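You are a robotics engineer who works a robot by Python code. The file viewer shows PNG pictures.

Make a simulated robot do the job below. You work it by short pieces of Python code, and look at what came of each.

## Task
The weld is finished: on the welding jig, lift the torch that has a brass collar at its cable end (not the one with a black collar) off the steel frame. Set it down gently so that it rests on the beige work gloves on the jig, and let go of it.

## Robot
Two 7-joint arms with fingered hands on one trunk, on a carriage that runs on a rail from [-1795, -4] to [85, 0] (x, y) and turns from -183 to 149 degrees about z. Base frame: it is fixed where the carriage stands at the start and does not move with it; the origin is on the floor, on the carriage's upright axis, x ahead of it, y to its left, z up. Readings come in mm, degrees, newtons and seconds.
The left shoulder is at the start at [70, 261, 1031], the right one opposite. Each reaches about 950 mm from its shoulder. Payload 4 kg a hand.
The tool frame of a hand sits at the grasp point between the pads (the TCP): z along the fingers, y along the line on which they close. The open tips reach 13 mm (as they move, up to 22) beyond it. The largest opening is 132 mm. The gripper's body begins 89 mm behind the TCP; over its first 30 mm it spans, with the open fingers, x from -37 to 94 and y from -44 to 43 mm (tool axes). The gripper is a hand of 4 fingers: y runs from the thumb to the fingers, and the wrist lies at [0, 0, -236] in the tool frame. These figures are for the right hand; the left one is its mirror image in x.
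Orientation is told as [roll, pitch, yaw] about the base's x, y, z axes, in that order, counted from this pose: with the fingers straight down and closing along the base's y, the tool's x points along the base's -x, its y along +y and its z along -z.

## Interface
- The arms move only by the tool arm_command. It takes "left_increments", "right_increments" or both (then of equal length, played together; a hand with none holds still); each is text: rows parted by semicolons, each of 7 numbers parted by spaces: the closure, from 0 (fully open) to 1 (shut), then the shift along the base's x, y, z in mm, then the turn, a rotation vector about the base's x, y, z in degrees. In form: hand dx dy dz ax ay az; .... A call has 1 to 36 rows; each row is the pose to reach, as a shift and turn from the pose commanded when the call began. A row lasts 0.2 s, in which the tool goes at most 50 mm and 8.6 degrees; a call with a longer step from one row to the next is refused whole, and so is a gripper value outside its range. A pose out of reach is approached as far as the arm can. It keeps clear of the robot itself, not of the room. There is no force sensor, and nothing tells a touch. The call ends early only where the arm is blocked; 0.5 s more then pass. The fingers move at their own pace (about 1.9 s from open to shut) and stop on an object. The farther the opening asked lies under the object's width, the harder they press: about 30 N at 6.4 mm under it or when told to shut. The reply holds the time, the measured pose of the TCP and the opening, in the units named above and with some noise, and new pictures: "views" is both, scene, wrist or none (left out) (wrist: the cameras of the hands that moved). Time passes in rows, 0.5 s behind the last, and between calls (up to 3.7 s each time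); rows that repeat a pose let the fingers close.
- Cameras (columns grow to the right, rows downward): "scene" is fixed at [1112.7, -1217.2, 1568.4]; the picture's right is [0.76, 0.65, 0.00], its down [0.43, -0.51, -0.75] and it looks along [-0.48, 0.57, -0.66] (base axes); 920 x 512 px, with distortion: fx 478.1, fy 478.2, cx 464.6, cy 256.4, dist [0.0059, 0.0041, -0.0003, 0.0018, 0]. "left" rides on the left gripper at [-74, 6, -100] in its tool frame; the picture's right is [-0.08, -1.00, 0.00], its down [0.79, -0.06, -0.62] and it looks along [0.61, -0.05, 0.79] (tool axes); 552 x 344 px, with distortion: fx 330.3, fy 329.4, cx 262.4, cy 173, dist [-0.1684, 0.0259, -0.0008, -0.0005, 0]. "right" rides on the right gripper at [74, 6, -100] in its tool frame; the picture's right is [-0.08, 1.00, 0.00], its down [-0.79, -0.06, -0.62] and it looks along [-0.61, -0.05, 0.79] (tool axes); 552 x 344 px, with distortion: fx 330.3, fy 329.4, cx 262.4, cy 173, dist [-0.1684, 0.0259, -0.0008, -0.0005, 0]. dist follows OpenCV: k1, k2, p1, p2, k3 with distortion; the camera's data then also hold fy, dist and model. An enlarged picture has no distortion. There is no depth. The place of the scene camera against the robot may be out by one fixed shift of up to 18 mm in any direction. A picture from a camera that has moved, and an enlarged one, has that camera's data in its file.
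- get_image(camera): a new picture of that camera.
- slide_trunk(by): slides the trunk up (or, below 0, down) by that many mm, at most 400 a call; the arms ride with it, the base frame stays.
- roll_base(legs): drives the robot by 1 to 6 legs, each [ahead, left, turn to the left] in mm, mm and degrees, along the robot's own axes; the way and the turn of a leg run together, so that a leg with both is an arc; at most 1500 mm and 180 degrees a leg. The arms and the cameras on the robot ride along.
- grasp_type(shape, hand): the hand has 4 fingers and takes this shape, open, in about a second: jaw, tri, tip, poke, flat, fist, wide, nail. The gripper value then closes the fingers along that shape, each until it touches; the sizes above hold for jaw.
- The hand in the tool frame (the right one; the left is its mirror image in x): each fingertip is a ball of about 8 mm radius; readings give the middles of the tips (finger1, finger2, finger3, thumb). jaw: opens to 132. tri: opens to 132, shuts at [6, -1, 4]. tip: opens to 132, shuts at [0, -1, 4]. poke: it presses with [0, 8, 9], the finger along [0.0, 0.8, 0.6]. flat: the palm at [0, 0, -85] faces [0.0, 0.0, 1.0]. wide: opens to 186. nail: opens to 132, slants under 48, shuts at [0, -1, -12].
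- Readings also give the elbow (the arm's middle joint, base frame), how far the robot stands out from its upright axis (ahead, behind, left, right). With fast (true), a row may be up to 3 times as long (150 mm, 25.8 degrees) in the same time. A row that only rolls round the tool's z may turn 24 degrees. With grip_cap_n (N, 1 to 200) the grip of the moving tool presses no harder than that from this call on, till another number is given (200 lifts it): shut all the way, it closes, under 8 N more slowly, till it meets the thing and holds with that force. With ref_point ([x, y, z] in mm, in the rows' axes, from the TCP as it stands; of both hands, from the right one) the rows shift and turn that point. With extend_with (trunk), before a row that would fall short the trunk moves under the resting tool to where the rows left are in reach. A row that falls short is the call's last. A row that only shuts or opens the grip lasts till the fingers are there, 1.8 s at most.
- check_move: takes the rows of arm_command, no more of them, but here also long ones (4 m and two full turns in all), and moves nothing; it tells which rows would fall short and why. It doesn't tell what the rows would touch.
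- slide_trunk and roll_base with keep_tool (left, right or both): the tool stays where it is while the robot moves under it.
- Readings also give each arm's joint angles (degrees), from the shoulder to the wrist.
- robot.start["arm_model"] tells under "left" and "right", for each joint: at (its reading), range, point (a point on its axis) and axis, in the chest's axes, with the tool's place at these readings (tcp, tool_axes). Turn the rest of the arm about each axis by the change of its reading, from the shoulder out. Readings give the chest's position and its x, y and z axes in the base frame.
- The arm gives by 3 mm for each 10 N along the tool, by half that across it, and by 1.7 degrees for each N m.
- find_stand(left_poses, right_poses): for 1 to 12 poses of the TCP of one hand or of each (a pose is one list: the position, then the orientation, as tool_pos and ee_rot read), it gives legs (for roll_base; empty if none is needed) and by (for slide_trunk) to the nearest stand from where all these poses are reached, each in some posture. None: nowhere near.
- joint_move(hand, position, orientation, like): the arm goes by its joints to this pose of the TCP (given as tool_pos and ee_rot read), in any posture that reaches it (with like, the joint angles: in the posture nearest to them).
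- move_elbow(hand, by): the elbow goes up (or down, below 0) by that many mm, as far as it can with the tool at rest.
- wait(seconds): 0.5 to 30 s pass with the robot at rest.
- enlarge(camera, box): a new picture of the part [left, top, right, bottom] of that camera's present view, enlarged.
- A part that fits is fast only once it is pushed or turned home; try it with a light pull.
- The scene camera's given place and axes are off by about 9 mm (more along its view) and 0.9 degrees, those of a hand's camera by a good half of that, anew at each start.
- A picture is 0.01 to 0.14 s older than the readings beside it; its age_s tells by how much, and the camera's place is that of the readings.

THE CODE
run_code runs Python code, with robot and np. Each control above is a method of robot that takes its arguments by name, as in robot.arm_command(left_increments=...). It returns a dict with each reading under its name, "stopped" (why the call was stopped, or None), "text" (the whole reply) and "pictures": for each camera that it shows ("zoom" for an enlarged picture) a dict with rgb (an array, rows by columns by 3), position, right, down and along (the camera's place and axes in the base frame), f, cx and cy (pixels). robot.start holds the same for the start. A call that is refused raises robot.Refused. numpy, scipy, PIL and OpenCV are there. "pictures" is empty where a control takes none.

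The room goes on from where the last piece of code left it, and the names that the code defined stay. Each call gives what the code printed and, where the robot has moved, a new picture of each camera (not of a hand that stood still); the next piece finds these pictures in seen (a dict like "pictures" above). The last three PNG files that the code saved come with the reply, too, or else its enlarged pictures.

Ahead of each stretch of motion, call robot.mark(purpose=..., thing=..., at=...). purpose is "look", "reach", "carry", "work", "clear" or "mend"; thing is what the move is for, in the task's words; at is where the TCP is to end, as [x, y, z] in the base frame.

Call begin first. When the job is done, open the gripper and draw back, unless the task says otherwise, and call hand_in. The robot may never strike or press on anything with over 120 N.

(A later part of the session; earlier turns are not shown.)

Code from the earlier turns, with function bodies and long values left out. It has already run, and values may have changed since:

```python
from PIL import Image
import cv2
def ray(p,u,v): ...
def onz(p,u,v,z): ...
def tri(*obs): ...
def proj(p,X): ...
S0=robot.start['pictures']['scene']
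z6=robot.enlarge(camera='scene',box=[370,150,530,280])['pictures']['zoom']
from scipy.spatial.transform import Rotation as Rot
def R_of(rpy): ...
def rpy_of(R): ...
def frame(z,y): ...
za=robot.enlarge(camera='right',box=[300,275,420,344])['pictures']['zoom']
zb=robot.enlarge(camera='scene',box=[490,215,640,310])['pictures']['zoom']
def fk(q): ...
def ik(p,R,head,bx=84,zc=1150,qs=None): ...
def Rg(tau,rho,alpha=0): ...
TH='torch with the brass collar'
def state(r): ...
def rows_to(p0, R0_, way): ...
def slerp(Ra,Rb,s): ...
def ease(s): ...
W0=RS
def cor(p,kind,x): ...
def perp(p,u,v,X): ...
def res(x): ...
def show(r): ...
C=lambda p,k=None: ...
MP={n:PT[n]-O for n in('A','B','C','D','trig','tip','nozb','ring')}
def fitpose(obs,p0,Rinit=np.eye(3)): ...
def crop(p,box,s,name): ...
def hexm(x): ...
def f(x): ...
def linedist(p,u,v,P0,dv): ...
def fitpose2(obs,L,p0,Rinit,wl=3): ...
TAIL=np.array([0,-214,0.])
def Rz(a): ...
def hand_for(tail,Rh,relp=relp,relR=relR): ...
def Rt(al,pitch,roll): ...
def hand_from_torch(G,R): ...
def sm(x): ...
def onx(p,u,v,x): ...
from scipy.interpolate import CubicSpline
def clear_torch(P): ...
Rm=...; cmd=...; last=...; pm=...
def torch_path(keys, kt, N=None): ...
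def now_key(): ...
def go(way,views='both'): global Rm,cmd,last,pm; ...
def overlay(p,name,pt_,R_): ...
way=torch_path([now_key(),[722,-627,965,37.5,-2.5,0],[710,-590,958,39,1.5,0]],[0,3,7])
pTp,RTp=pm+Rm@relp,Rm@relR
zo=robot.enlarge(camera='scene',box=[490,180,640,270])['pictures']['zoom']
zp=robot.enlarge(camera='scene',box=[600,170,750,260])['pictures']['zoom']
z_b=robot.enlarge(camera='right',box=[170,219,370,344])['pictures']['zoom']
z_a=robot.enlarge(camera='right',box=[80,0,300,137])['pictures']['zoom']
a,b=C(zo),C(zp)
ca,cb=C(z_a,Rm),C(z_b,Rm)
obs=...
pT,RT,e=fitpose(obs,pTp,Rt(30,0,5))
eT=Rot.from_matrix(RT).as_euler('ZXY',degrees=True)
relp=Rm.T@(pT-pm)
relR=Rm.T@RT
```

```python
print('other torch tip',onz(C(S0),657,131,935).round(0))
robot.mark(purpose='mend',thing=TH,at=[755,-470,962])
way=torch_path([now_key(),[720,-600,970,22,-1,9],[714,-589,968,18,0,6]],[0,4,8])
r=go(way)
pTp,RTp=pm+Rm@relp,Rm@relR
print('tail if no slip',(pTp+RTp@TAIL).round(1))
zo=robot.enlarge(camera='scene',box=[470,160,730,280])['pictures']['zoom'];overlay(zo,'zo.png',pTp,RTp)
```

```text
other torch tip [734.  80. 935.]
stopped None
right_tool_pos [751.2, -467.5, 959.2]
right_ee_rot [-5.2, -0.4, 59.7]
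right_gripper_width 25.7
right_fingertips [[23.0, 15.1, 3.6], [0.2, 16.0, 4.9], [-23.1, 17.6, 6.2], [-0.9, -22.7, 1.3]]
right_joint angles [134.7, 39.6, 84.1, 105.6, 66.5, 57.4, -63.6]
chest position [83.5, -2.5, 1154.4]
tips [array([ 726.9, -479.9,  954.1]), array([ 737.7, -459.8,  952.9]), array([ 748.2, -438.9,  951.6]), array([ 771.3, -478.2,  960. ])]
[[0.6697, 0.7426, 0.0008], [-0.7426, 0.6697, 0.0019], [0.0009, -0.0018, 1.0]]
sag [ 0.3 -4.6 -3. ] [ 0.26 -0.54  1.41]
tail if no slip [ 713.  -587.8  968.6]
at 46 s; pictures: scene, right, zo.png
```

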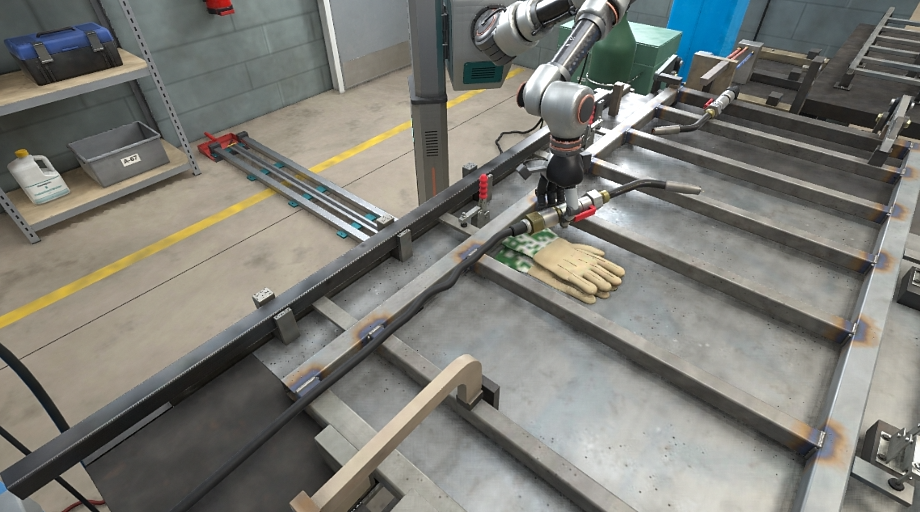

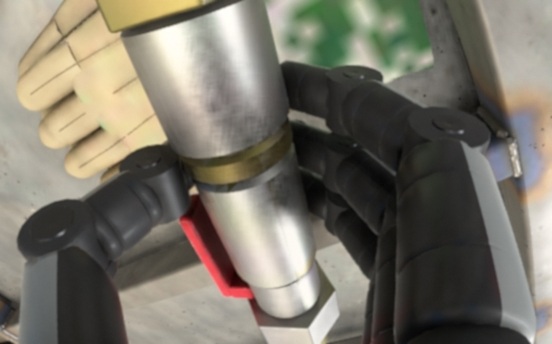

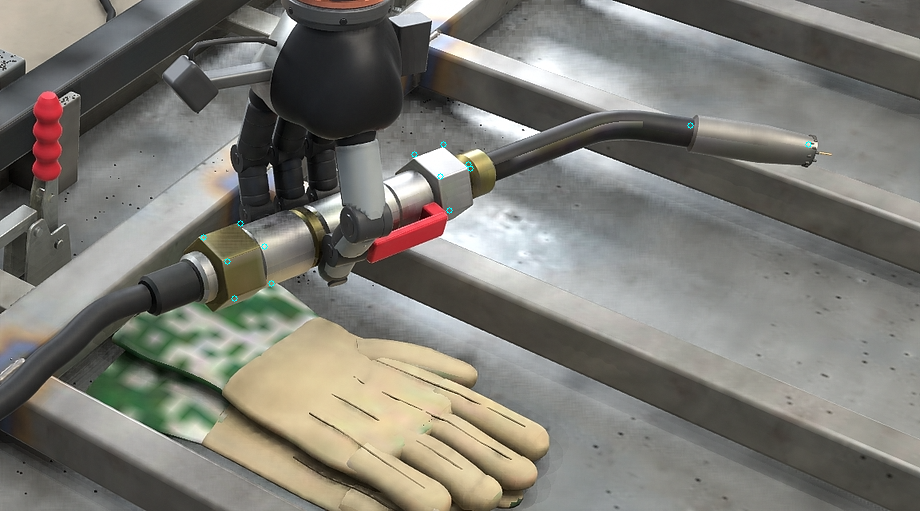

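```python
pT,RT=pTp,RTp
robot.mark(purpose='mend',thing=TH,at=[735,-352,955])
for tgt_ in ([707,-547,964,16,0,5],[703,-508,962,15,0,5],[700,-472,961,15,0,5]):
    way=torch_path([now_key(),tgt_],[0,3])
    r=go(way,views='wrist')
    pT,RT=pm+Rm@relp,Rm@relR
    d=pm-cmd[0];yw=Rot.from_matrix(Rm@cmd[1].T).as_rotvec(degrees=True)[2]
    if d[1]<-7.5 or yw>2.3 or r['stopped']: print('pull rose');break
print('tail if no slip',(pT+RT@TAIL).round(1))
zo=robot.enlarge(camera='scene',box=[480,130,740,280])['pictures']['zoom'];overlay(zo,'zo.png',pT,RT)
```

```text
stopped None
right_tool_pos [739.5, -425.9, 955.7]
right_ee_rot [-6.1, -0.5, 62.1]
right_gripper_width 25.7
right_fingertips [[23.0, 15.1, 3.6], [0.2, 16.0, 4.9], [-23.3, 18.1, 5.1], [0.3, -21.4, 2.2]]
right_joint angles [135.3, 33.7, 87.4, 114.5, 69.0, 52.8, -68.5]
chest position [83.7, -2.6, 1154.4]
tips [array([ 715.8, -439.3,  950.3]), array([ 725.8, -418.8,  949.1]), array([ 735. , -397.1,  948.9]), array([ 758.4, -436.2,  955.8])]
[[0.6698, 0.7426, 0.0008], [-0.7426, 0.6698, 0.0021], [0.001, -0.0019, 1.0]]
sag [-0.2 -5.2 -1.6] [ 0.3  -0.59  1.28]
stopped None
right_tool_pos [734.3, -385.3, 951.3]
right_ee_rot [-6.2, -0.4, 63.1]
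right_gripper_width 25.4
right_fingertips [[23.1, 15.4, 3.7], [0.2, 16.0, 4.9], [-23.3, 18.1, 5.1], [0.3, -21.4, 2.2]]
right_joint angles [134.7, 28.8, 91.0, 120.5, 71.0, 49.8, -69.6]
chest position [83.6, -2.7, 1154.4]
tips [array([ 710.6, -399.1,  945.8]), array([ 720.5, -378.5,  944.7]), array([ 729.3, -356.6,  944.4]), array([ 753.3, -395.3,  951.4])]
[[0.6698, 0.7426, 0.0009], [-0.7426, 0.6698, 0.0021], [0.001, -0.002, 1.0]]
sag [ 0.2 -4.8 -2.6] [ 0.2  -0.68  1.15]
stopped None
right_tool_pos [731.6, -349.6, 951.0]
right_ee_rot [-6.2, -0.3, 63.2]
right_gripper_width 25.4
right_fingertips [[23.1, 14.7, 4.2], [-0.4, 14.3, 4.4], [-23.3, 18.1, 5.1], [0.3, -21.4, 2.2]]
right_joint angles [134.0, 24.1, 93.8, 125.0, 72.4, 48.3, -68.6]
chest position [83.6, -2.3, 1154.4]
tips [array([ 708.6, -363.8,  945.1]), array([ 719.5, -343. ,  945.1]), array([ 726.6, -320.9,  944.1]), array([ 750.7, -359.6,  951.1])]
[[0.6697, 0.7426, 0.0006], [-0.7426, 0.6697, 0.0019], [0.001, -0.0017, 1.0]]
sag [ 0.9 -4.8 -2.9] [ 0.01 -0.72  1.12]
tail if no slip [ 700.6 -471.9  961.1]
at 51 s; pictures: scene, right, zo.png
```

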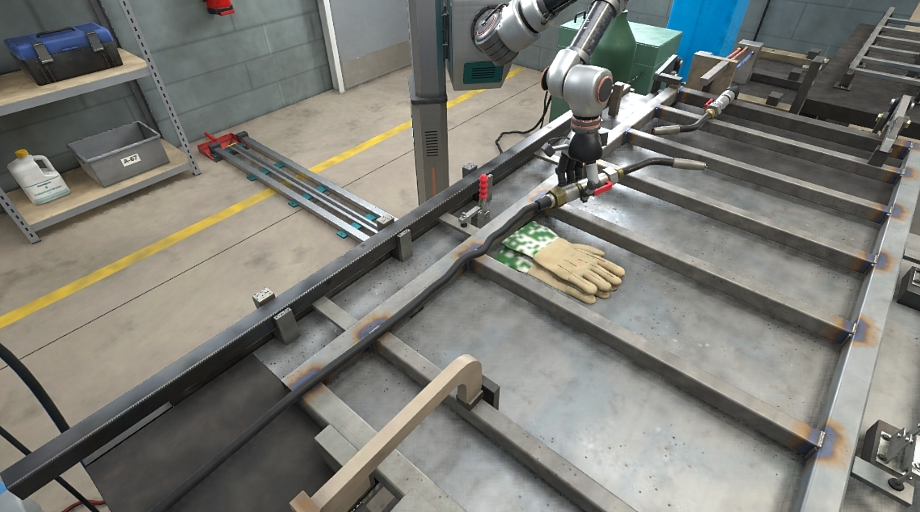

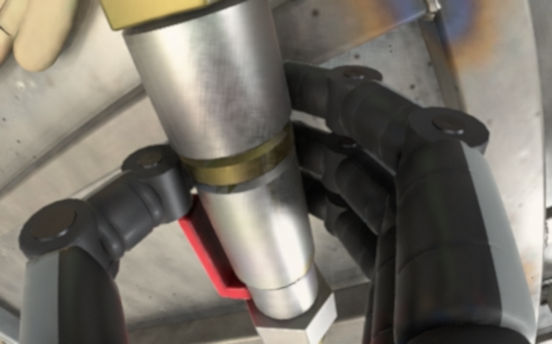

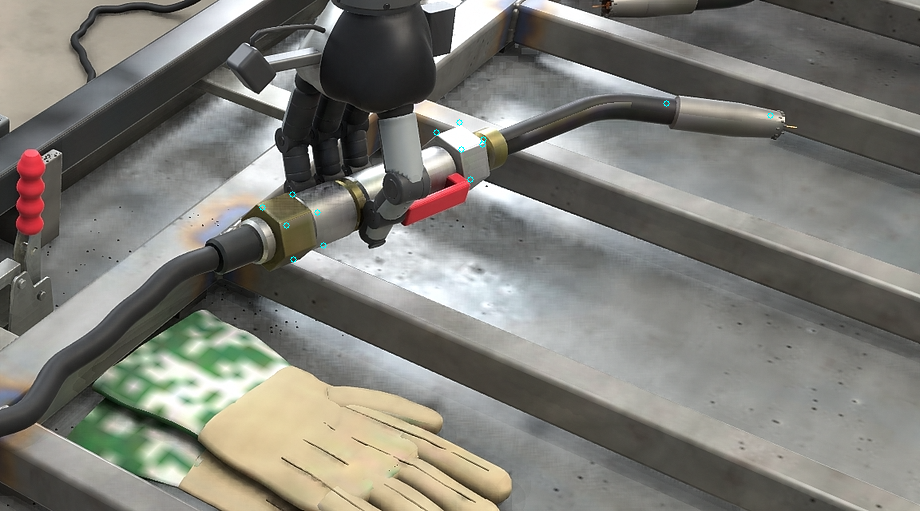

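```python
robot.mark(purpose='carry',thing=TH,at=[800,-492,908])
way=torch_path([now_key(),[695,-495,960,24,0,5],[687,-517,959,48,0,7],[682,-523,952,68,0,10],[680,-523,938,76,0.5,11]],[0,4,8,12,17])
print(max(np.linalg.norm(b[1]-a[1]) for a,b in zip([(0,cmd[0])]+way,way)))
r=go(way)
pTp,RTp=pm+Rm@relp,Rm@relR
zo=robot.enlarge(camera='scene',box=[490,195,660,300])['pictures']['zoom']
zp=robot.enlarge(camera='scene',box=[600,220,790,340])['pictures']['zoom']
z_b=robot.enlarge(camera='right',box=[170,219,370,344])['pictures']['zoom']
z_a=robot.enlarge(camera='right',box=[80,0,300,137])['pictures']['zoom']
Image.fromarray(zo['rgb']).save('zo.png');Image.fromarray(zp['rgb']).save('zp.png')
Image.fromarray(np.vstack([z_a['rgb'],z_b['rgb']])).save('zab.png')
```

```text
16.312750682867232
stopped None
right_tool_pos [801.9, -485.0, 930.0]
right_ee_rot [-0.4, 0.1, 5.2]
right_gripper_width 9.2
right_fingertips [[22.4, -1.1, -1.3], [0.1, 1.8, 2.6], [-22.6, 8.5, 1.6], [0.2, -10.5, 0.6]]
right_joint angles [120.1, 48.3, 88.4, 87.2, 68.1, 70.1, 0.9]
chest position [83.3, -0.6, 1155.1]
tips [array([ 779.7, -488.1,  931.3]), array([ 801.6, -483.2,  927.4]), array([ 823.6, -474.5,  928.3]), array([ 802.7, -495.5,  929.5])]
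[[0.6696, 0.7428, -0.0007], [-0.7427, 0.6696, 0.0009], [0.0012, 0.0, 1.0]]
sag [ 1.  -0.  -2.5] [-0.26 -0.93  4.07]
at 55 s; pictures: scene, right, zo.png, zp.png, zab.png
```

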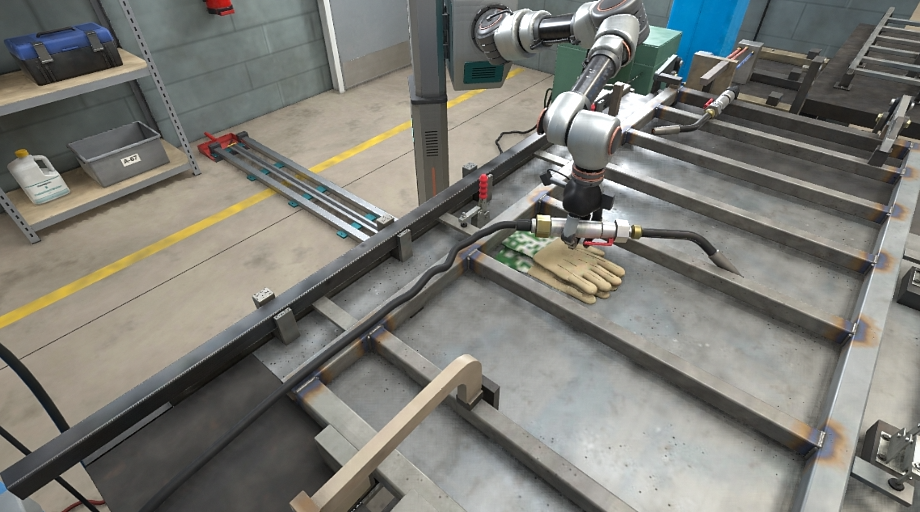

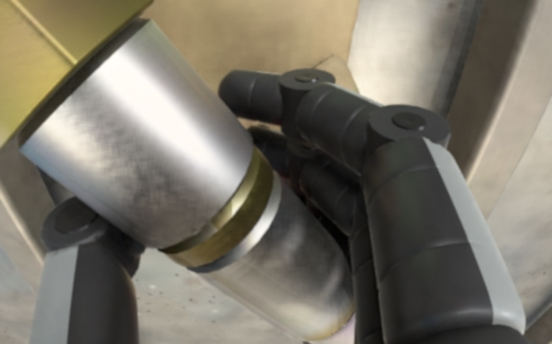

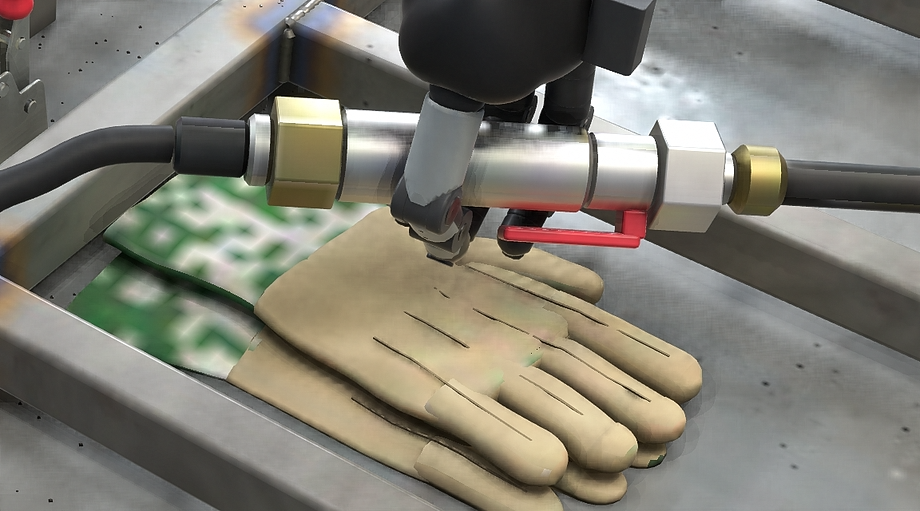

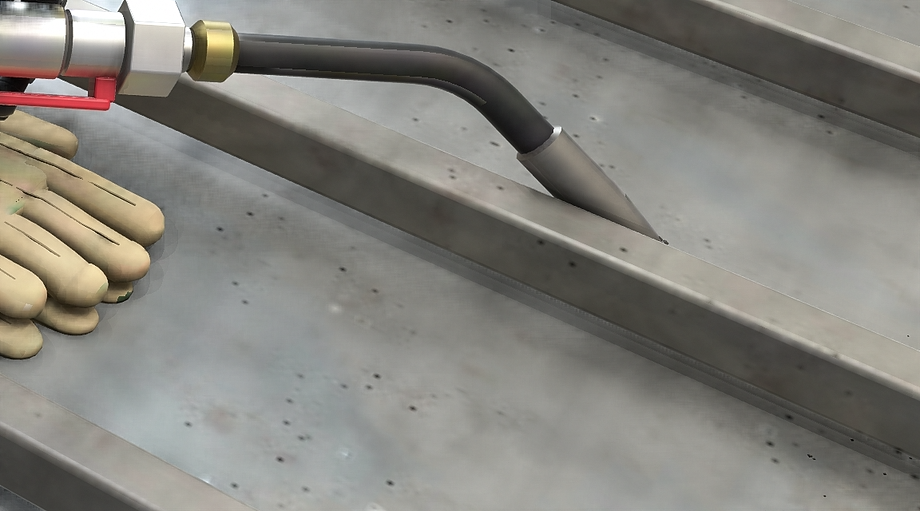

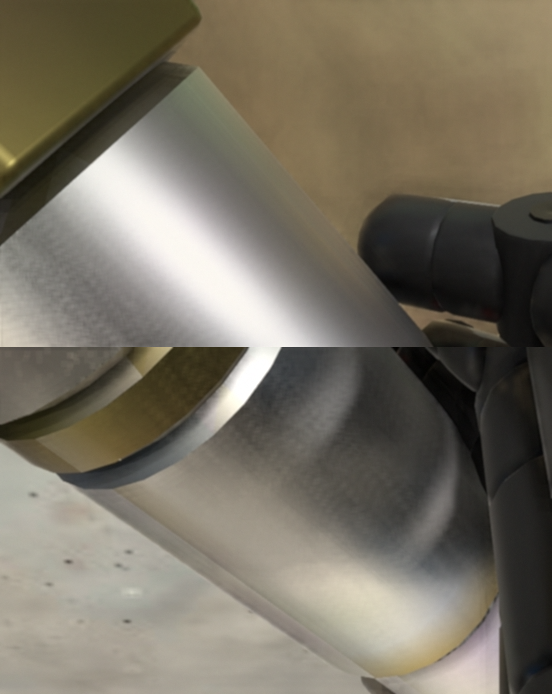

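```python
zo2=robot.enlarge(camera='scene',box=[515,200,655,262])['pictures']['zoom']
zw2=robot.get_image(camera='right')['pictures']['right']
Image.fromarray(zo2['rgb']).save('zo2.png')
# hexagon corners by angle k*60 deg from +x toward +z
def hx(front,k,rear):
    R_=23.0 if front else 22.6
    y=(-11.5 if rear else 11.5) if front else (-168.6 if rear else -142.3)
    return np.array([R_*np.cos(np.radians(60*k))+(0 if front else -1.3),y,R_*np.sin(np.radians(60*k))+(0 if front else -0.5)])
for k in range(6):
    for fr,nm in((True,'f'),(False,'b')):
        MP[f'{nm}{k}r']=hx(fr,k,True);MP[f'{nm}{k}f']=hx(fr,k,False)
MP['trigend']=np.array([30.1,-70.9,8.5]);MP['tailc']=TAIL
a,b=C(zo),C(zp)
for sh in (0,1):
    obs=[(a,f'f{1+sh}r',665,148),(a,f'f{1+sh}f',725,151),(a,f'f{0+sh}r',662,202),(a,f'f{0+sh}f',722,204),(a,f'f{2+sh}f',715,121),
     (a,f'b{1+sh}r',276,125),(a,f'b{1+sh}f',341,127),(a,f'b{0+sh}r',274,181),(a,f'b{0+sh}f',338,183),(b,'nozb',540,143),(a,'ring',759,181),(a,'trig',645,236)]
    p_,R_,e=fitpose(obs,pm+[80,40,25],Rt(55,-5,50));print(sh,p_.round(1),Rot.from_matrix(R_).as_euler('ZXY',degrees=True).round(1),e)
```

```text
0 [ 879.1 -461.1  982.9] [-48.5  -7.9  14.6] [ 5.3  5.6  4.9  6.6  1.2  1.5  1.7  3.   1.6  4.1  5.6 10.4]
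1 [ 874.4 -437.8  963.8] [-53.9  -1.2  54.1] [1.3 0.6 0.8 1.1 0.6 0.8 0.6 0.8 0.4 1.5 2.1 3.8]
at 55 s; pictures: zo2.png
```

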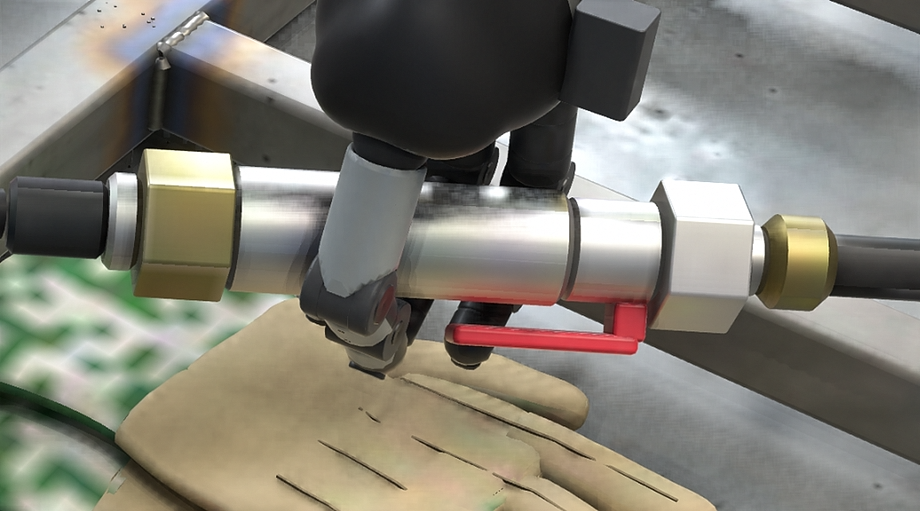

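```python
cw=C(zw2,Rm)
obs=[o for o in obs if o[1] not in('trig','ring')]+[(C(zo2),'ring',798,262),(C(zo2),'tailc',8,214)]
L=[(cw,85,85),(cw,210,202)]
pT,RT,e=fitpose2(obs,L,p_,R_,2);eT=Rot.from_matrix(RT).as_euler('ZXY',degrees=True);print(pT.round(1),eT.round(1),e)
R0_=Rt(-eT[0],eT[1],0)
for t in last['right_fingertips']: print((R0_.T@(pm+Rm@np.array(t)-pT)).round(1),(RT.T@(pm+Rm@np.array(t)-pT)).round(1))
for n,q in dict(tail=TAIL,collar=[0,-155,0],bend=[3,141,0],tip=MP['tip'],nozb=MP['nozb'],trigend=[29,-71,0],trigfront=[29,-17,0]).items(): print(n,(pT+RT@q).round(1))
relp=Rm.T@(pT-pm);relR=Rm.T@RT
print('axis in tool',relR[:,1].round(2),(relp+relR@[0,-92,0]).round(1))
overlay(zo,'zo.png',pT,RT);overlay(zp,'zp.png',pT,RT)
print('rung0',[onz(C(zp),u,v,913.5).round(0) for u,v in [(300,118),(500,180),(700,256),(920,345),(200,108),(500,212),(920,385)]])
```

```text
[ 874.5 -437.5  963.7] [-53.8  -1.4  55.3] 3.9
[ -15.2 -105.6  -35. ] [  20.2 -105.6  -32.4]
[ -6.1 -84.9 -38.5] [ 28.1 -84.9 -26.9]
[ -0.2 -62.  -37. ] [ 30.3 -62.  -21.2]
[  4.3 -91.3 -36.6] [ 32.5 -91.3 -17.2]
tail [ 701.9 -563.8  969.1]
collar [ 749.5 -529.   967.6]
bend [ 989.2 -355.7  957.7]
tip [1095.8 -334.8  889. ]
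nozb [1036.5 -345.2  931.7]
trigend [ 826.5 -493.1  941.7]
trigfront [ 870.1 -461.2  940.3]
axis in tool [-0.86  0.51  0.02] [  2.3  -6.9 -36. ]
rung0 [array([ 937., -377.,  914.]), array([1028., -360.,  914.]), array([1116., -355.,  914.]), array([1205., -352.,  914.]), array([ 896., -401.,  914.]), array([1036., -383.,  914.]), array([1211., -378.,  914.])]
at 55 s; pictures: zo.png, zp.png
```

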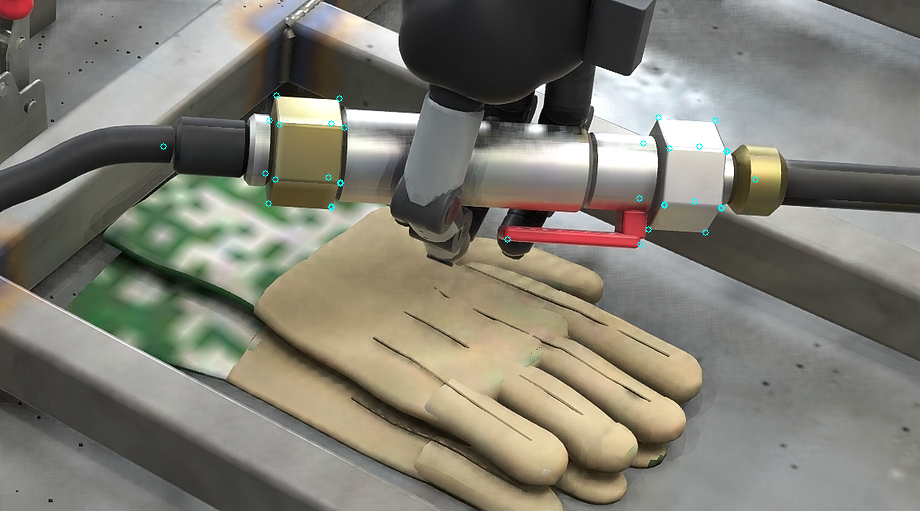

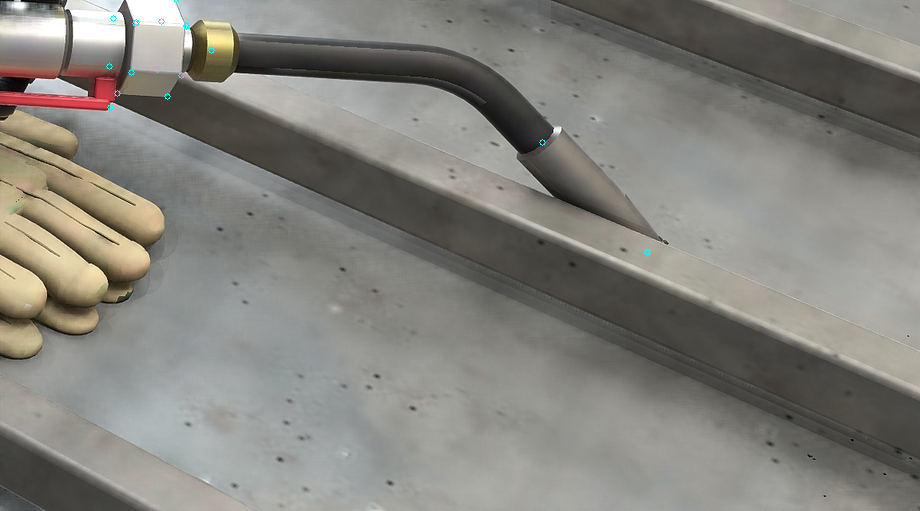

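```python
robot.mark(purpose='mend',thing=TH,at=[801,-485,960])
gp=pT+RT@np.array([0,-92,0]);nh=R0_[:,0]
way=[]
for yaw,lift,pit in [(1.8,1,0),(4,4,0.5),(5.5,11,1.8),(6,19,3.4),(6,25,4.6),(6,28,5.2)]:
    M=Rot.from_rotvec(nh*np.radians(pit)).as_matrix()@Rz(yaw)
    way.append((1.0,gp+M@(cmd[0]-gp)+[0,0,lift],M@cmd[1]))
r=go(way)
zo=robot.enlarge(camera='scene',box=[505,175,665,275])['pictures']['zoom']
zp=robot.enlarge(camera='scene',box=[610,190,790,300])['pictures']['zoom']
zw2=r['pictures']['right']
```

```text
stopped None
right_tool_pos [802.5, -483.8, 958.5]
right_ee_rot [2.2, -4.3, 8.7]
right_gripper_width 6.0
right_fingertips [[23.4, -1.8, -0.1], [-0.1, 2.9, 3.4], [-23.2, 3.0, 1.0], [0.4, -9.0, 0.2]]
right_joint angles [125.4, 47.8, 84.0, 88.5, 69.4, 73.2, -5.4]
chest position [83.5, -1.0, 1154.1]
tips [array([ 779.7, -489.1,  956.8]), array([ 802.4, -480.8,  955.2]), array([ 825. , -477.3,  959.4]), array([ 803.5, -492.7,  957.9])]
[[0.6697, 0.7426, 0.0], [-0.7426, 0.6697, 0.0014], [0.0011, -0.0009, 1.0]]
sag [-0.1 -0.7 -2.5] [-0.13 -0.79  1.61]
at 57 s; pictures: scene, right, 184_zoom.png, 185_zoom.png
```

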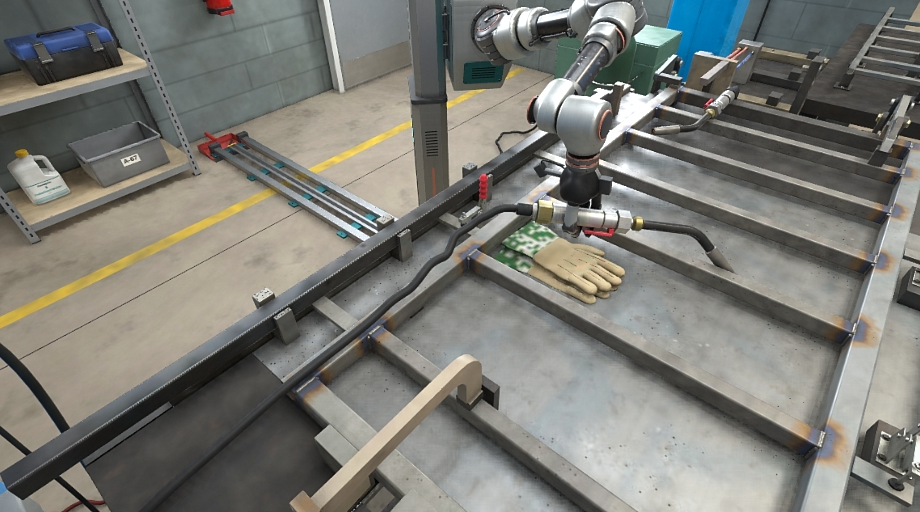

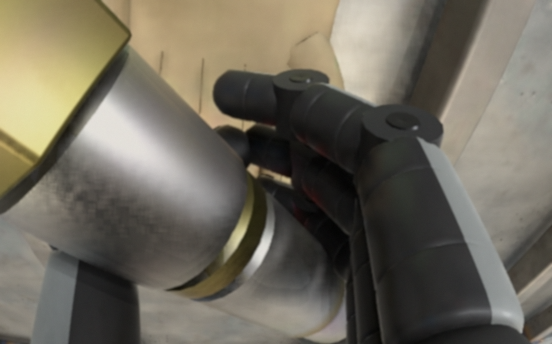

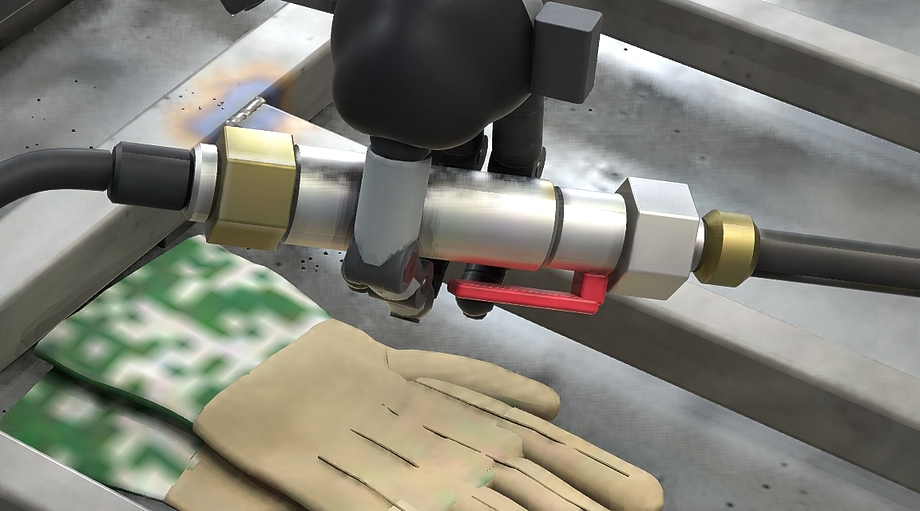

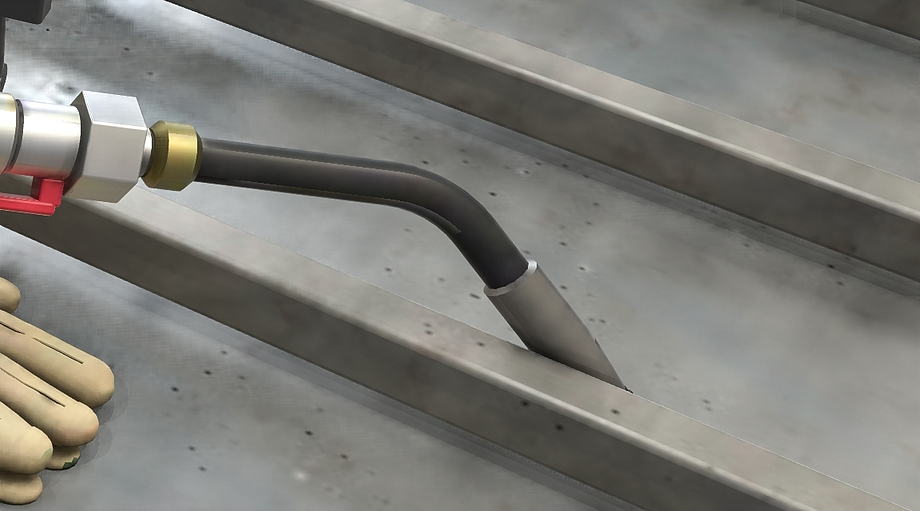

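```python
a,b=C(zo),C(zp);cw=C(zw2,Rm)
obs=[(a,'f2r',637,210),(a,'f2f',698,217),(a,'f1r',633,266),(a,'f1f',693,273),(a,'f3f',688,183),(a,'f3r',629,178),
 (a,'b2r',226,160),(a,'b2f',294,167),(a,'b1r',219,220),(a,'b1f',286,227),(a,'b3r',225,127),(a,'b3f',292,134),(b,'nozb',511,280)]
L=[(cw,(5+130)/2,(208+48)/2),(cw,(175+250)/2,(290+172)/2)]
pT,RT,e=fitpose2(obs,L,pT+[0,0,15],RT,1);eT=Rot.from_matrix(RT).as_euler('ZXY',degrees=True);print(pT.round(1),eT.round(1),e)
R0_=Rt(-eT[0],eT[1],0)
for t in last['right_fingertips']: print((R0_.T@(pm+Rm@np.array(t)-pT)).round(1),(RT.T@(pm+Rm@np.array(t)-pT)).round(1))
for n,q in dict(tail=TAIL,collar=[0,-155,0],bend=[3,141,0],tip=MP['tip'],nozb=MP['nozb'],trigend=[29,-71,0],trigfront=[29,-17,0]).items(): print(n,(pT+RT@q).round(1))
relp=Rm.T@(pT-pm);relR=Rm.T@RT
print('axis in tool',relR[:,1].round(2),[(relp+relR@[0,s_,0]).round(1) for s_ in(-60,-92,-142,-169)])
z1_=robot.enlarge(camera='scene',box=[550,195,630,250])['pictures']['zoom']
z2_=robot.enlarge(camera='left',box=[470,230,552,330])['pictures']['zoom']
z3_=robot.enlarge(camera='scene',box=[380,170,580,320])['pictures']['zoom']
```

```text
[ 873.1 -441.7  988.2] [-52.8  -6.5  57. ] 1.4
[-18.7 -98.8 -42.9] [ 25.7 -98.8 -39. ]
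[-11.7 -75.7 -41.8] [ 28.7 -75.7 -32.5]
[ -0.8 -56.2 -35.4] [ 29.3 -56.2 -19.9]
[ -1.4 -82.3 -39.8] [ 32.6 -82.3 -22.9]
tail [ 703.8 -570.3 1012.4]
collar [ 750.5 -534.8 1005.7]
bend [ 985.4 -358.4  969.7]
tip [1085.1 -337.9  891.2]
nozb [1030.  -348.   939.3]
trigend [ 824.3 -498.6  972. ]
trigfront [ 867.  -466.1  965.9]
axis in tool [-0.86  0.47  0.2 ] [array([-26.4,   3.8, -34.5]), array([  1.2, -11.1, -40.7]), array([ 44.3, -34.5, -50.6]), array([ 67.5, -47.1, -55.9])]
at 57 s; pictures: 187_zoom.png, 188_zoom.png, 189_zoom.png
```

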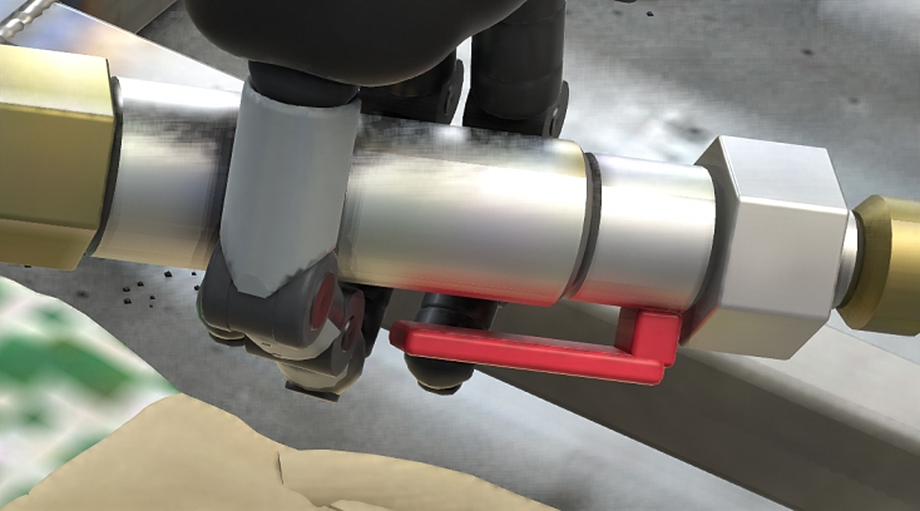

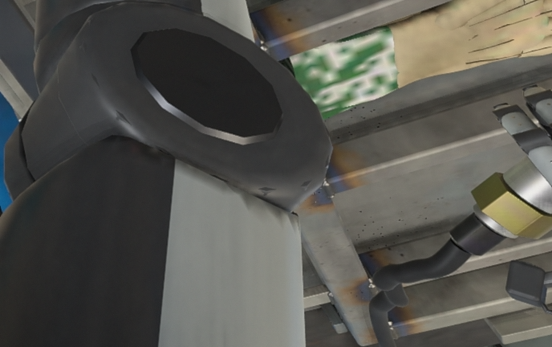

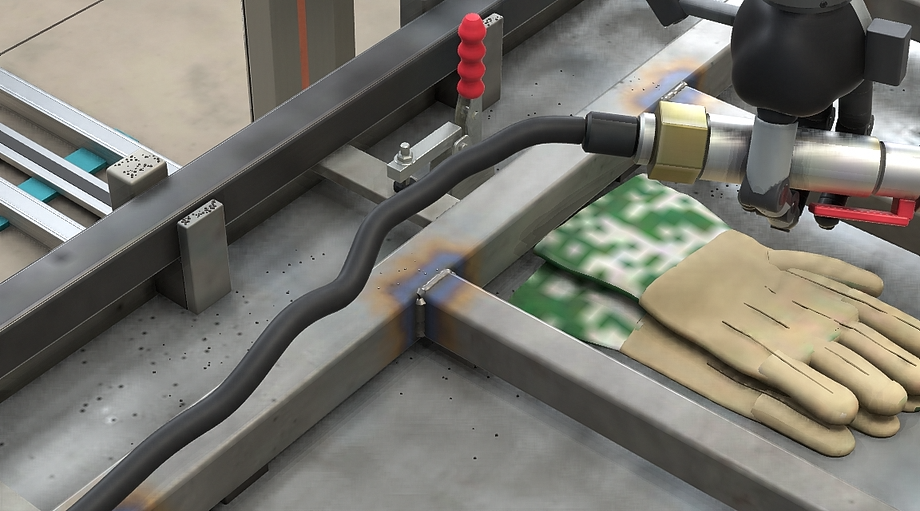

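```python
robot.mark(purpose='mend',thing=TH,at=[808,-495,978])
gp=pT+RT@np.array([0,-80,0]);nh=R0_[:,0];uh=RT[:,1]
way=[]
for yaw,lift,pit,rol in [(1.5,0,0,0),(4,0,0,-1),(6,1,0.5,-4),(7.5,3,2,-9),(8,6,4.5,-14),(8,10,7.5,-19),(8,13,10,-22),(8,15,11.5,-24),(8,16,12,-25)]:
    M=Rz(yaw)@Rot.from_rotvec(nh*np.radians(pit)).as_matrix()@Rot.from_rotvec(uh*np.radians(rol)).as_matrix()
    way.append((1.0,gp+M@(cmd[0]-gp)+[0,0,lift],M@cmd[1]))
    Rp=M@RT;print((gp+M@(pT+RT@MP['tip']-gp)+[0,0,lift]).round(0),end=' ')
print()
r=go(way)
pTp,RTp=pm+Rm@relp,Rm@relR
zo=robot.enlarge(camera='scene',box=[505,165,665,265])['pictures']['zoom']
zp=robot.enlarge(camera='scene',box=[610,160,790,280])['pictures']['zoom']
zw2=r['pictures']['right']
overlay(zo,'zo.png',pTp,RTp);overlay(zp,'zp.png',pTp,RTp)
```

```text
[1081. -331.  891.] [1075. -320.  892.] [1072. -313.  898.] [1073. -308.  913.] [1078. -307.  935.] [1083. -308.  961.] [1086. -309.  982.] [1088. -309.  995.] [1088. -310. 1000.] 
stopped None
right_tool_pos [818.9, -492.9, 974.8]
right_ee_rot [-15.6, -26.3, 21.2]
right_gripper_width 2.1
right_fingertips [[22.9, -4.4, -1.3], [-0.1, 5.7, 3.5], [-22.8, -0.4, 0.7], [0.3, -5.9, 0.2]]
right_joint angles [136.7, 41.2, 88.7, 110.0, 101.2, 54.2, -45.4]
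chest position [83.6, -1.1, 1154.4]
tips [array([ 800.2, -504.3,  966.8]), array([ 819.4, -487.8,  970.4]), array([ 838.4, -486. ,  984.4]), array([ 820.1, -498.6,  975.9])]
[[0.6697, 0.7426, 0.0], [-0.7426, 0.6697, 0.0016], [0.0012, -0.001, 1.0]]
sag [ 0.3 -2.7 -2. ] [-0.63 -0.73  1.04]
at 60 s; pictures: scene, right, zo.png, zp.png
```

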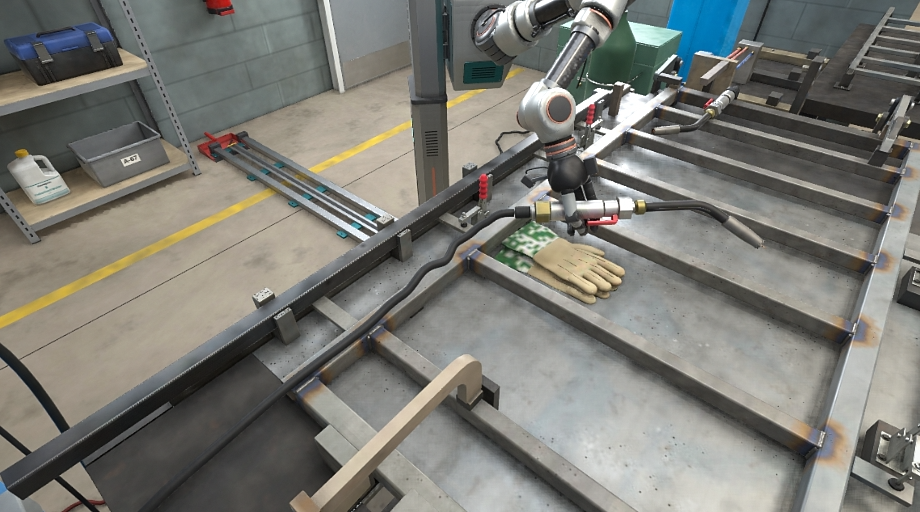

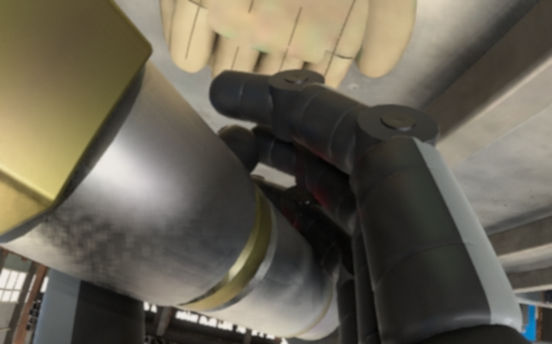

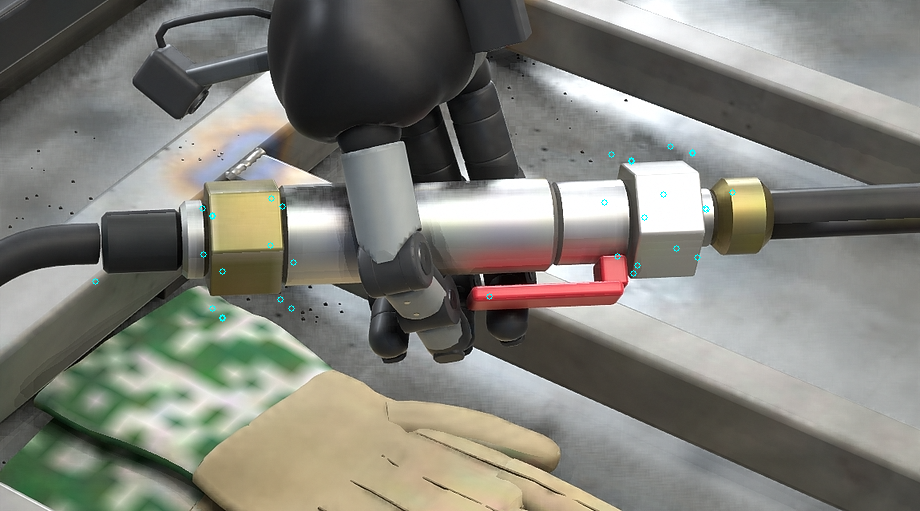

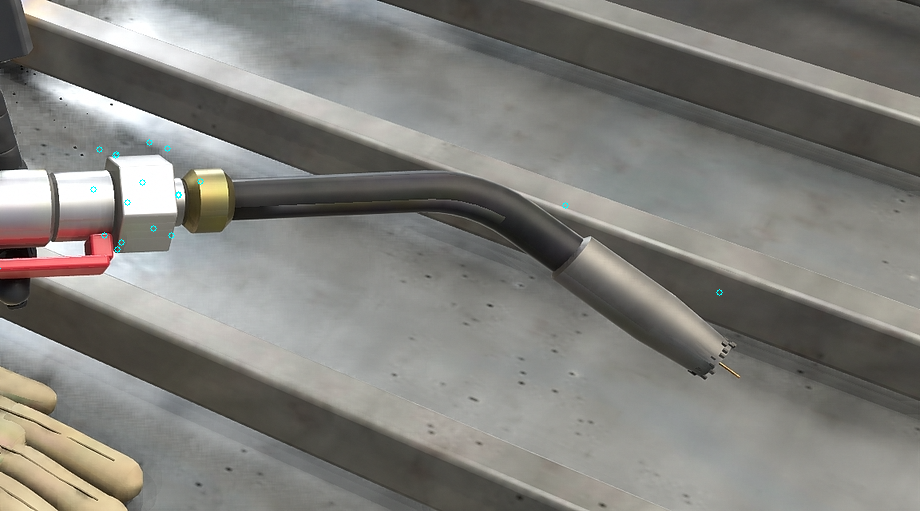

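```python
a,b=C(zo),C(zp);cw=C(zw2,Rm)
obs=[(a,'f2r',635,176),(a,'f2f',697,174),(a,'f1r',640,234),(a,'f1f',701,232),(a,'f0r',636,277),(a,'f0f',696,275),
 (a,'b2r',210,195),(a,'b2f',278,193),(a,'b1r',214,256),(a,'b1f',282,253),(a,'b0r',212,295),(a,'b0f',279,293),(b,'nozb',575,257),(b,'tip',714,360)]
L=[(cw,(178+255)/2,(306+190)/2)]
pT,RT,e=fitpose2(obs,L,pTp,RTp,1);eT=Rot.from_matrix(RT).as_euler('ZXY',degrees=True);print(pT.round(1),eT.round(1),e)
R0_=Rt(-eT[0],eT[1],0)
for t in last['right_fingertips']: print((R0_.T@(pm+Rm@np.array(t)-pT)).round(1),(RT.T@(pm+Rm@np.array(t)-pT)).round(1))
for n,q in dict(tail=TAIL,collar=[0,-155,0],bend=[3,141,0],tip=MP['tip'],nozb=MP['nozb'],trigend=[29,-71,0],trigfront=[29,-17,0]).items(): print(n,(pT+RT@q).round(1))
relp=Rm.T@(pT-pm);relR=Rm.T@RT
print('axis in tool',relR[:,1].round(2),[(relp+relR@[0,s_,0]).round(1) for s_ in(-60,-92,-142,-169)])
print('tool axes in level torch frame',(R0_.T@Rm).round(2))
# plate height: foot of the weld at the rung, and spatter dots
print('plate',tri((C(zb),256,310),(C(za,W0),110,205)), [onx(C(z6),533,468,651).round(0),onx(C(z6),810,243,651).round(0)])
```

```text
[ 869.6 -440.7 1020.2] [-51.5   4.3  40.2] 1.4
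[  6.6 -97.8 -46.1] [ 34.8 -97.8 -31. ]
[  5.6 -72.3 -44.4] [ 33.  -72.3 -30.3]
[ 16.  -55.2 -31.7] [ 32.7 -55.2 -13.9]
[ 14.5 -77.9 -38.5] [ 35.9 -77.9 -20. ]
tail [ 702.6 -573.5 1004. ]
collar [ 748.7 -536.9 1008.5]
bend [ 981.2 -354.9 1028.9]
tip [1100.8 -338.5  984.6]
nozb [1033.1 -345.8 1013.4]
trigend [ 829.1 -501.2  996.2]
trigfront [ 871.3 -467.7 1000.2]
axis in tool [-0.89  0.38  0.26] [array([-26.2,   3.3, -34.8]), array([  2.2,  -8.9, -43.1]), array([ 46.5, -27.9, -56.2]), array([ 70.4, -38.2, -63.3])]
tool axes in level torch frame [[-0.27 -0.88  0.38]
 [-0.89  0.38  0.26]
 [-0.38 -0.27 -0.89]]
plate (array([ 748.5, -571.3,  869.6]), [0.3, 0.3]) [array([ 651., -646.,  876.]), array([ 651., -378.,  875.])]
at 60 s; pictures: none, as the robot has not moved
```

```python
robot.mark(purpose='carry',thing=TH,at=[818,-500,902])
way=torch_path([now_key(),[690,-532,1003,71,3,41],[684,-520,992,84,1,44],[685,-523,968,79,-2,47]],[0,7,12,18])
r=go(way)
pTp,RTp=pm+Rm@relp,Rm@relR
zo=robot.enlarge(camera='scene',box=[505,195,665,295])['pictures']['zoom']
zp=robot.enlarge(camera='scene',box=[600,230,780,360])['pictures']['zoom']
zw2=r['pictures']['right']
overlay(zo,'zo.png',pTp,RTp);overlay(zp,'zp.png',pTp,RTp)
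```

```text
stopped None
right_tool_pos [819.6, -501.0, 921.9]
right_ee_rot [-11.0, -17.9, -6.8]
right_gripper_width 1.6
right_fingertips [[23.1, -5.0, -1.9], [-0.2, 4.7, 4.8], [-22.7, -2.3, 1.0], [0.3, -5.9, 0.2]]
right_joint angles [130.0, 42.6, 95.7, 104.1, 89.5, 41.1, -7.1]
chest position [83.4, -1.4, 1154.1]
tips [array([ 796.4, -502.8,  917.5]), array([ 821.9, -497.6,  916.6]), array([ 840.9, -506. ,  928.4]), array([ 818.3, -506.7,  922.7])]
[[0.6697, 0.7427, 0.0004], [-0.7427, 0.6697, 0.0016], [0.0009, -0.0013, 1.0]]
sag [-0.5 -2.4 -2.7] [-0.79 -0.43  2.17]
at 64 s; pictures: scene, right, zo.png, zp.png
```

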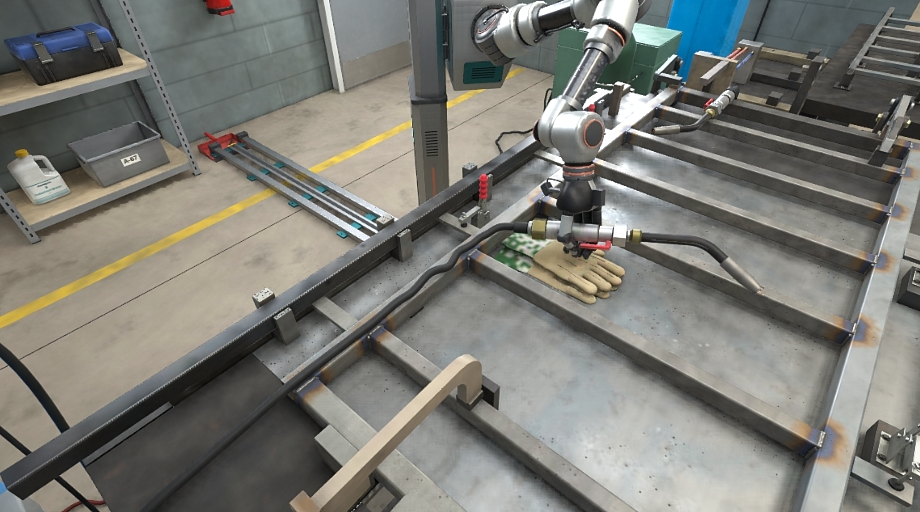

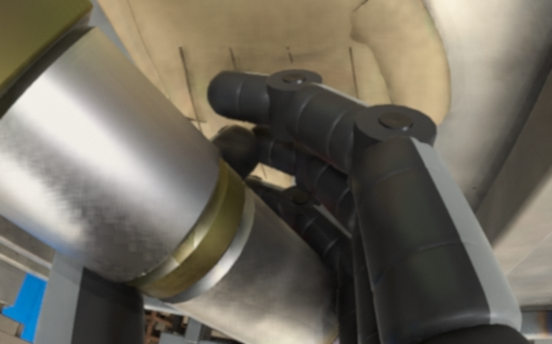

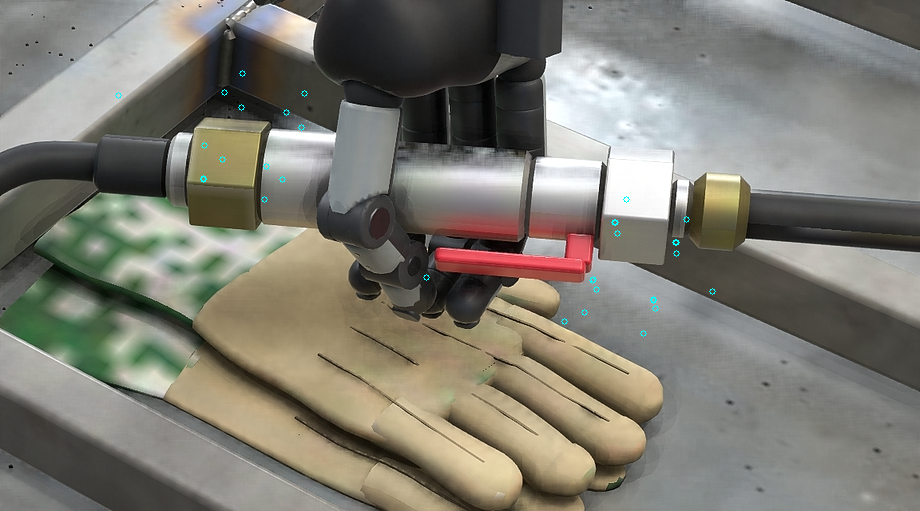

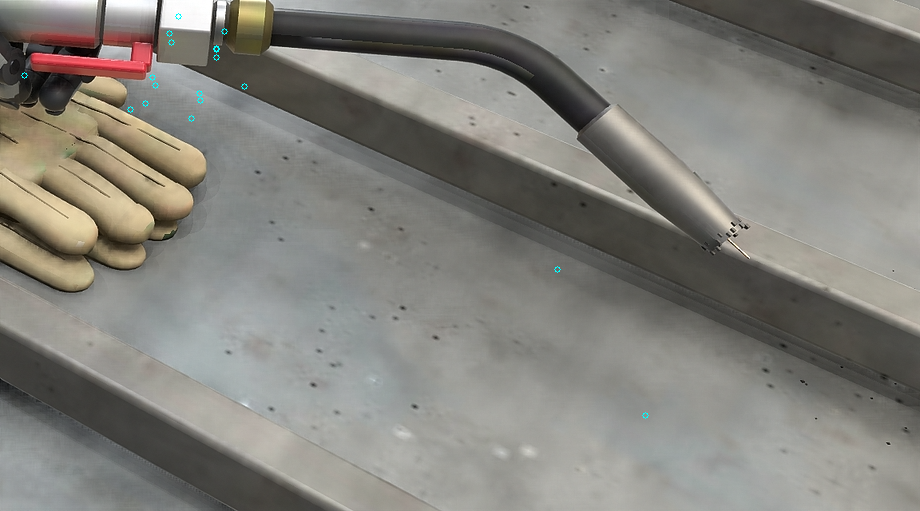

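```python
a,b=C(zo),C(zp);cw=C(zw2,Rm)
obs=[(a,'f2r',613,162),(a,'f2f',675,166),(a,'f1r',609,221),(a,'f1f',671,225),(a,'f0r',603,260),(a,'f0f',665,264),
 (a,'b2r',194,129),(a,'b2f',264,133),(a,'b1r',189,183),(a,'b1f',259,187),(a,'b0r',188,225),(a,'b0f',257,229),(b,'nozb',598,120),(b,'tip',727,238)]
L=[(cw,(130+222)/2,(283+160)/2)]
pT,RT,e=fitpose2(obs,L,pTp,Rt(63,0,42),1);eT=Rot.from_matrix(RT).as_euler('ZXY',degrees=True);print(pT.round(1),eT.round(1),e)
R0_=Rt(-eT[0],eT[1],0)
for t in last['right_fingertips']: print((R0_.T@(pm+Rm@np.array(t)-pT)).round(1),(RT.T@(pm+Rm@np.array(t)-pT)).round(1))
for n,q in dict(tail=TAIL,collar=[0,-155,0],bend=[3,141,0],tip=MP['tip'],nozb=MP['nozb'],trigend=[29,-71,0],trigfront=[29,-17,0]).items(): print(n,(pT+RT@q).round(1))
relp=Rm.T@(pT-pm);relR=Rm.T@RT
print('axis in tool',relR[:,1].round(2),[(relp+relR@[0,s_,0]).round(1) for s_ in(-60,-92,-142,-169)])
print('tool axes in level torch frame',(R0_.T@Rm).round(2))
z1_=robot.enlarge(camera='scene',box=[715,250,795,310])['pictures']['zoom']
z2_=robot.enlarge(camera='left',box=[470,230,552,330])['pictures']['zoom']
z3_=robot.enlarge(camera='scene',box=[330,190,590,370])['pictures']['zoom']
```

```text
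[ 883.8 -464.1  973.7] [-64.5   5.4  37.6] 1.0
[  -2.7 -100.5  -46.9] [  26.5 -100.5  -38.9]
[  3.6 -75.4 -50.2] [ 33.4 -75.4 -37.6]
[ 19.4 -60.8 -39.8] [ 39.6 -60.8 -19.7]
[ 10.3 -81.9 -43.5] [ 34.7 -81.9 -28.2]
tail [ 691.5 -555.8  953.5]
collar [ 744.6 -530.5  959.1]
bend [1011.7 -405.7  985.3]
tip [1133.4 -418.7  945.9]
nozb [1064.9 -409.3  971.8]
trigend [ 831.4 -514.5  949.4]
trigfront [ 880.  -491.4  954.5]
axis in tool [-0.83  0.55  0.06] [array([-22.7,   4.3, -42.8]), array([  3.9, -13.5, -44.8]), array([ 45.4, -41.2, -48. ]), array([ 67.8, -56.2, -49.7])]
tool axes in level torch frame [[-0.51 -0.8   0.32]
 [-0.83  0.55  0.06]
 [-0.23 -0.24 -0.94]]
at 64 s; pictures: 200_zoom.png, 201_zoom.png, 202_zoom.png
```

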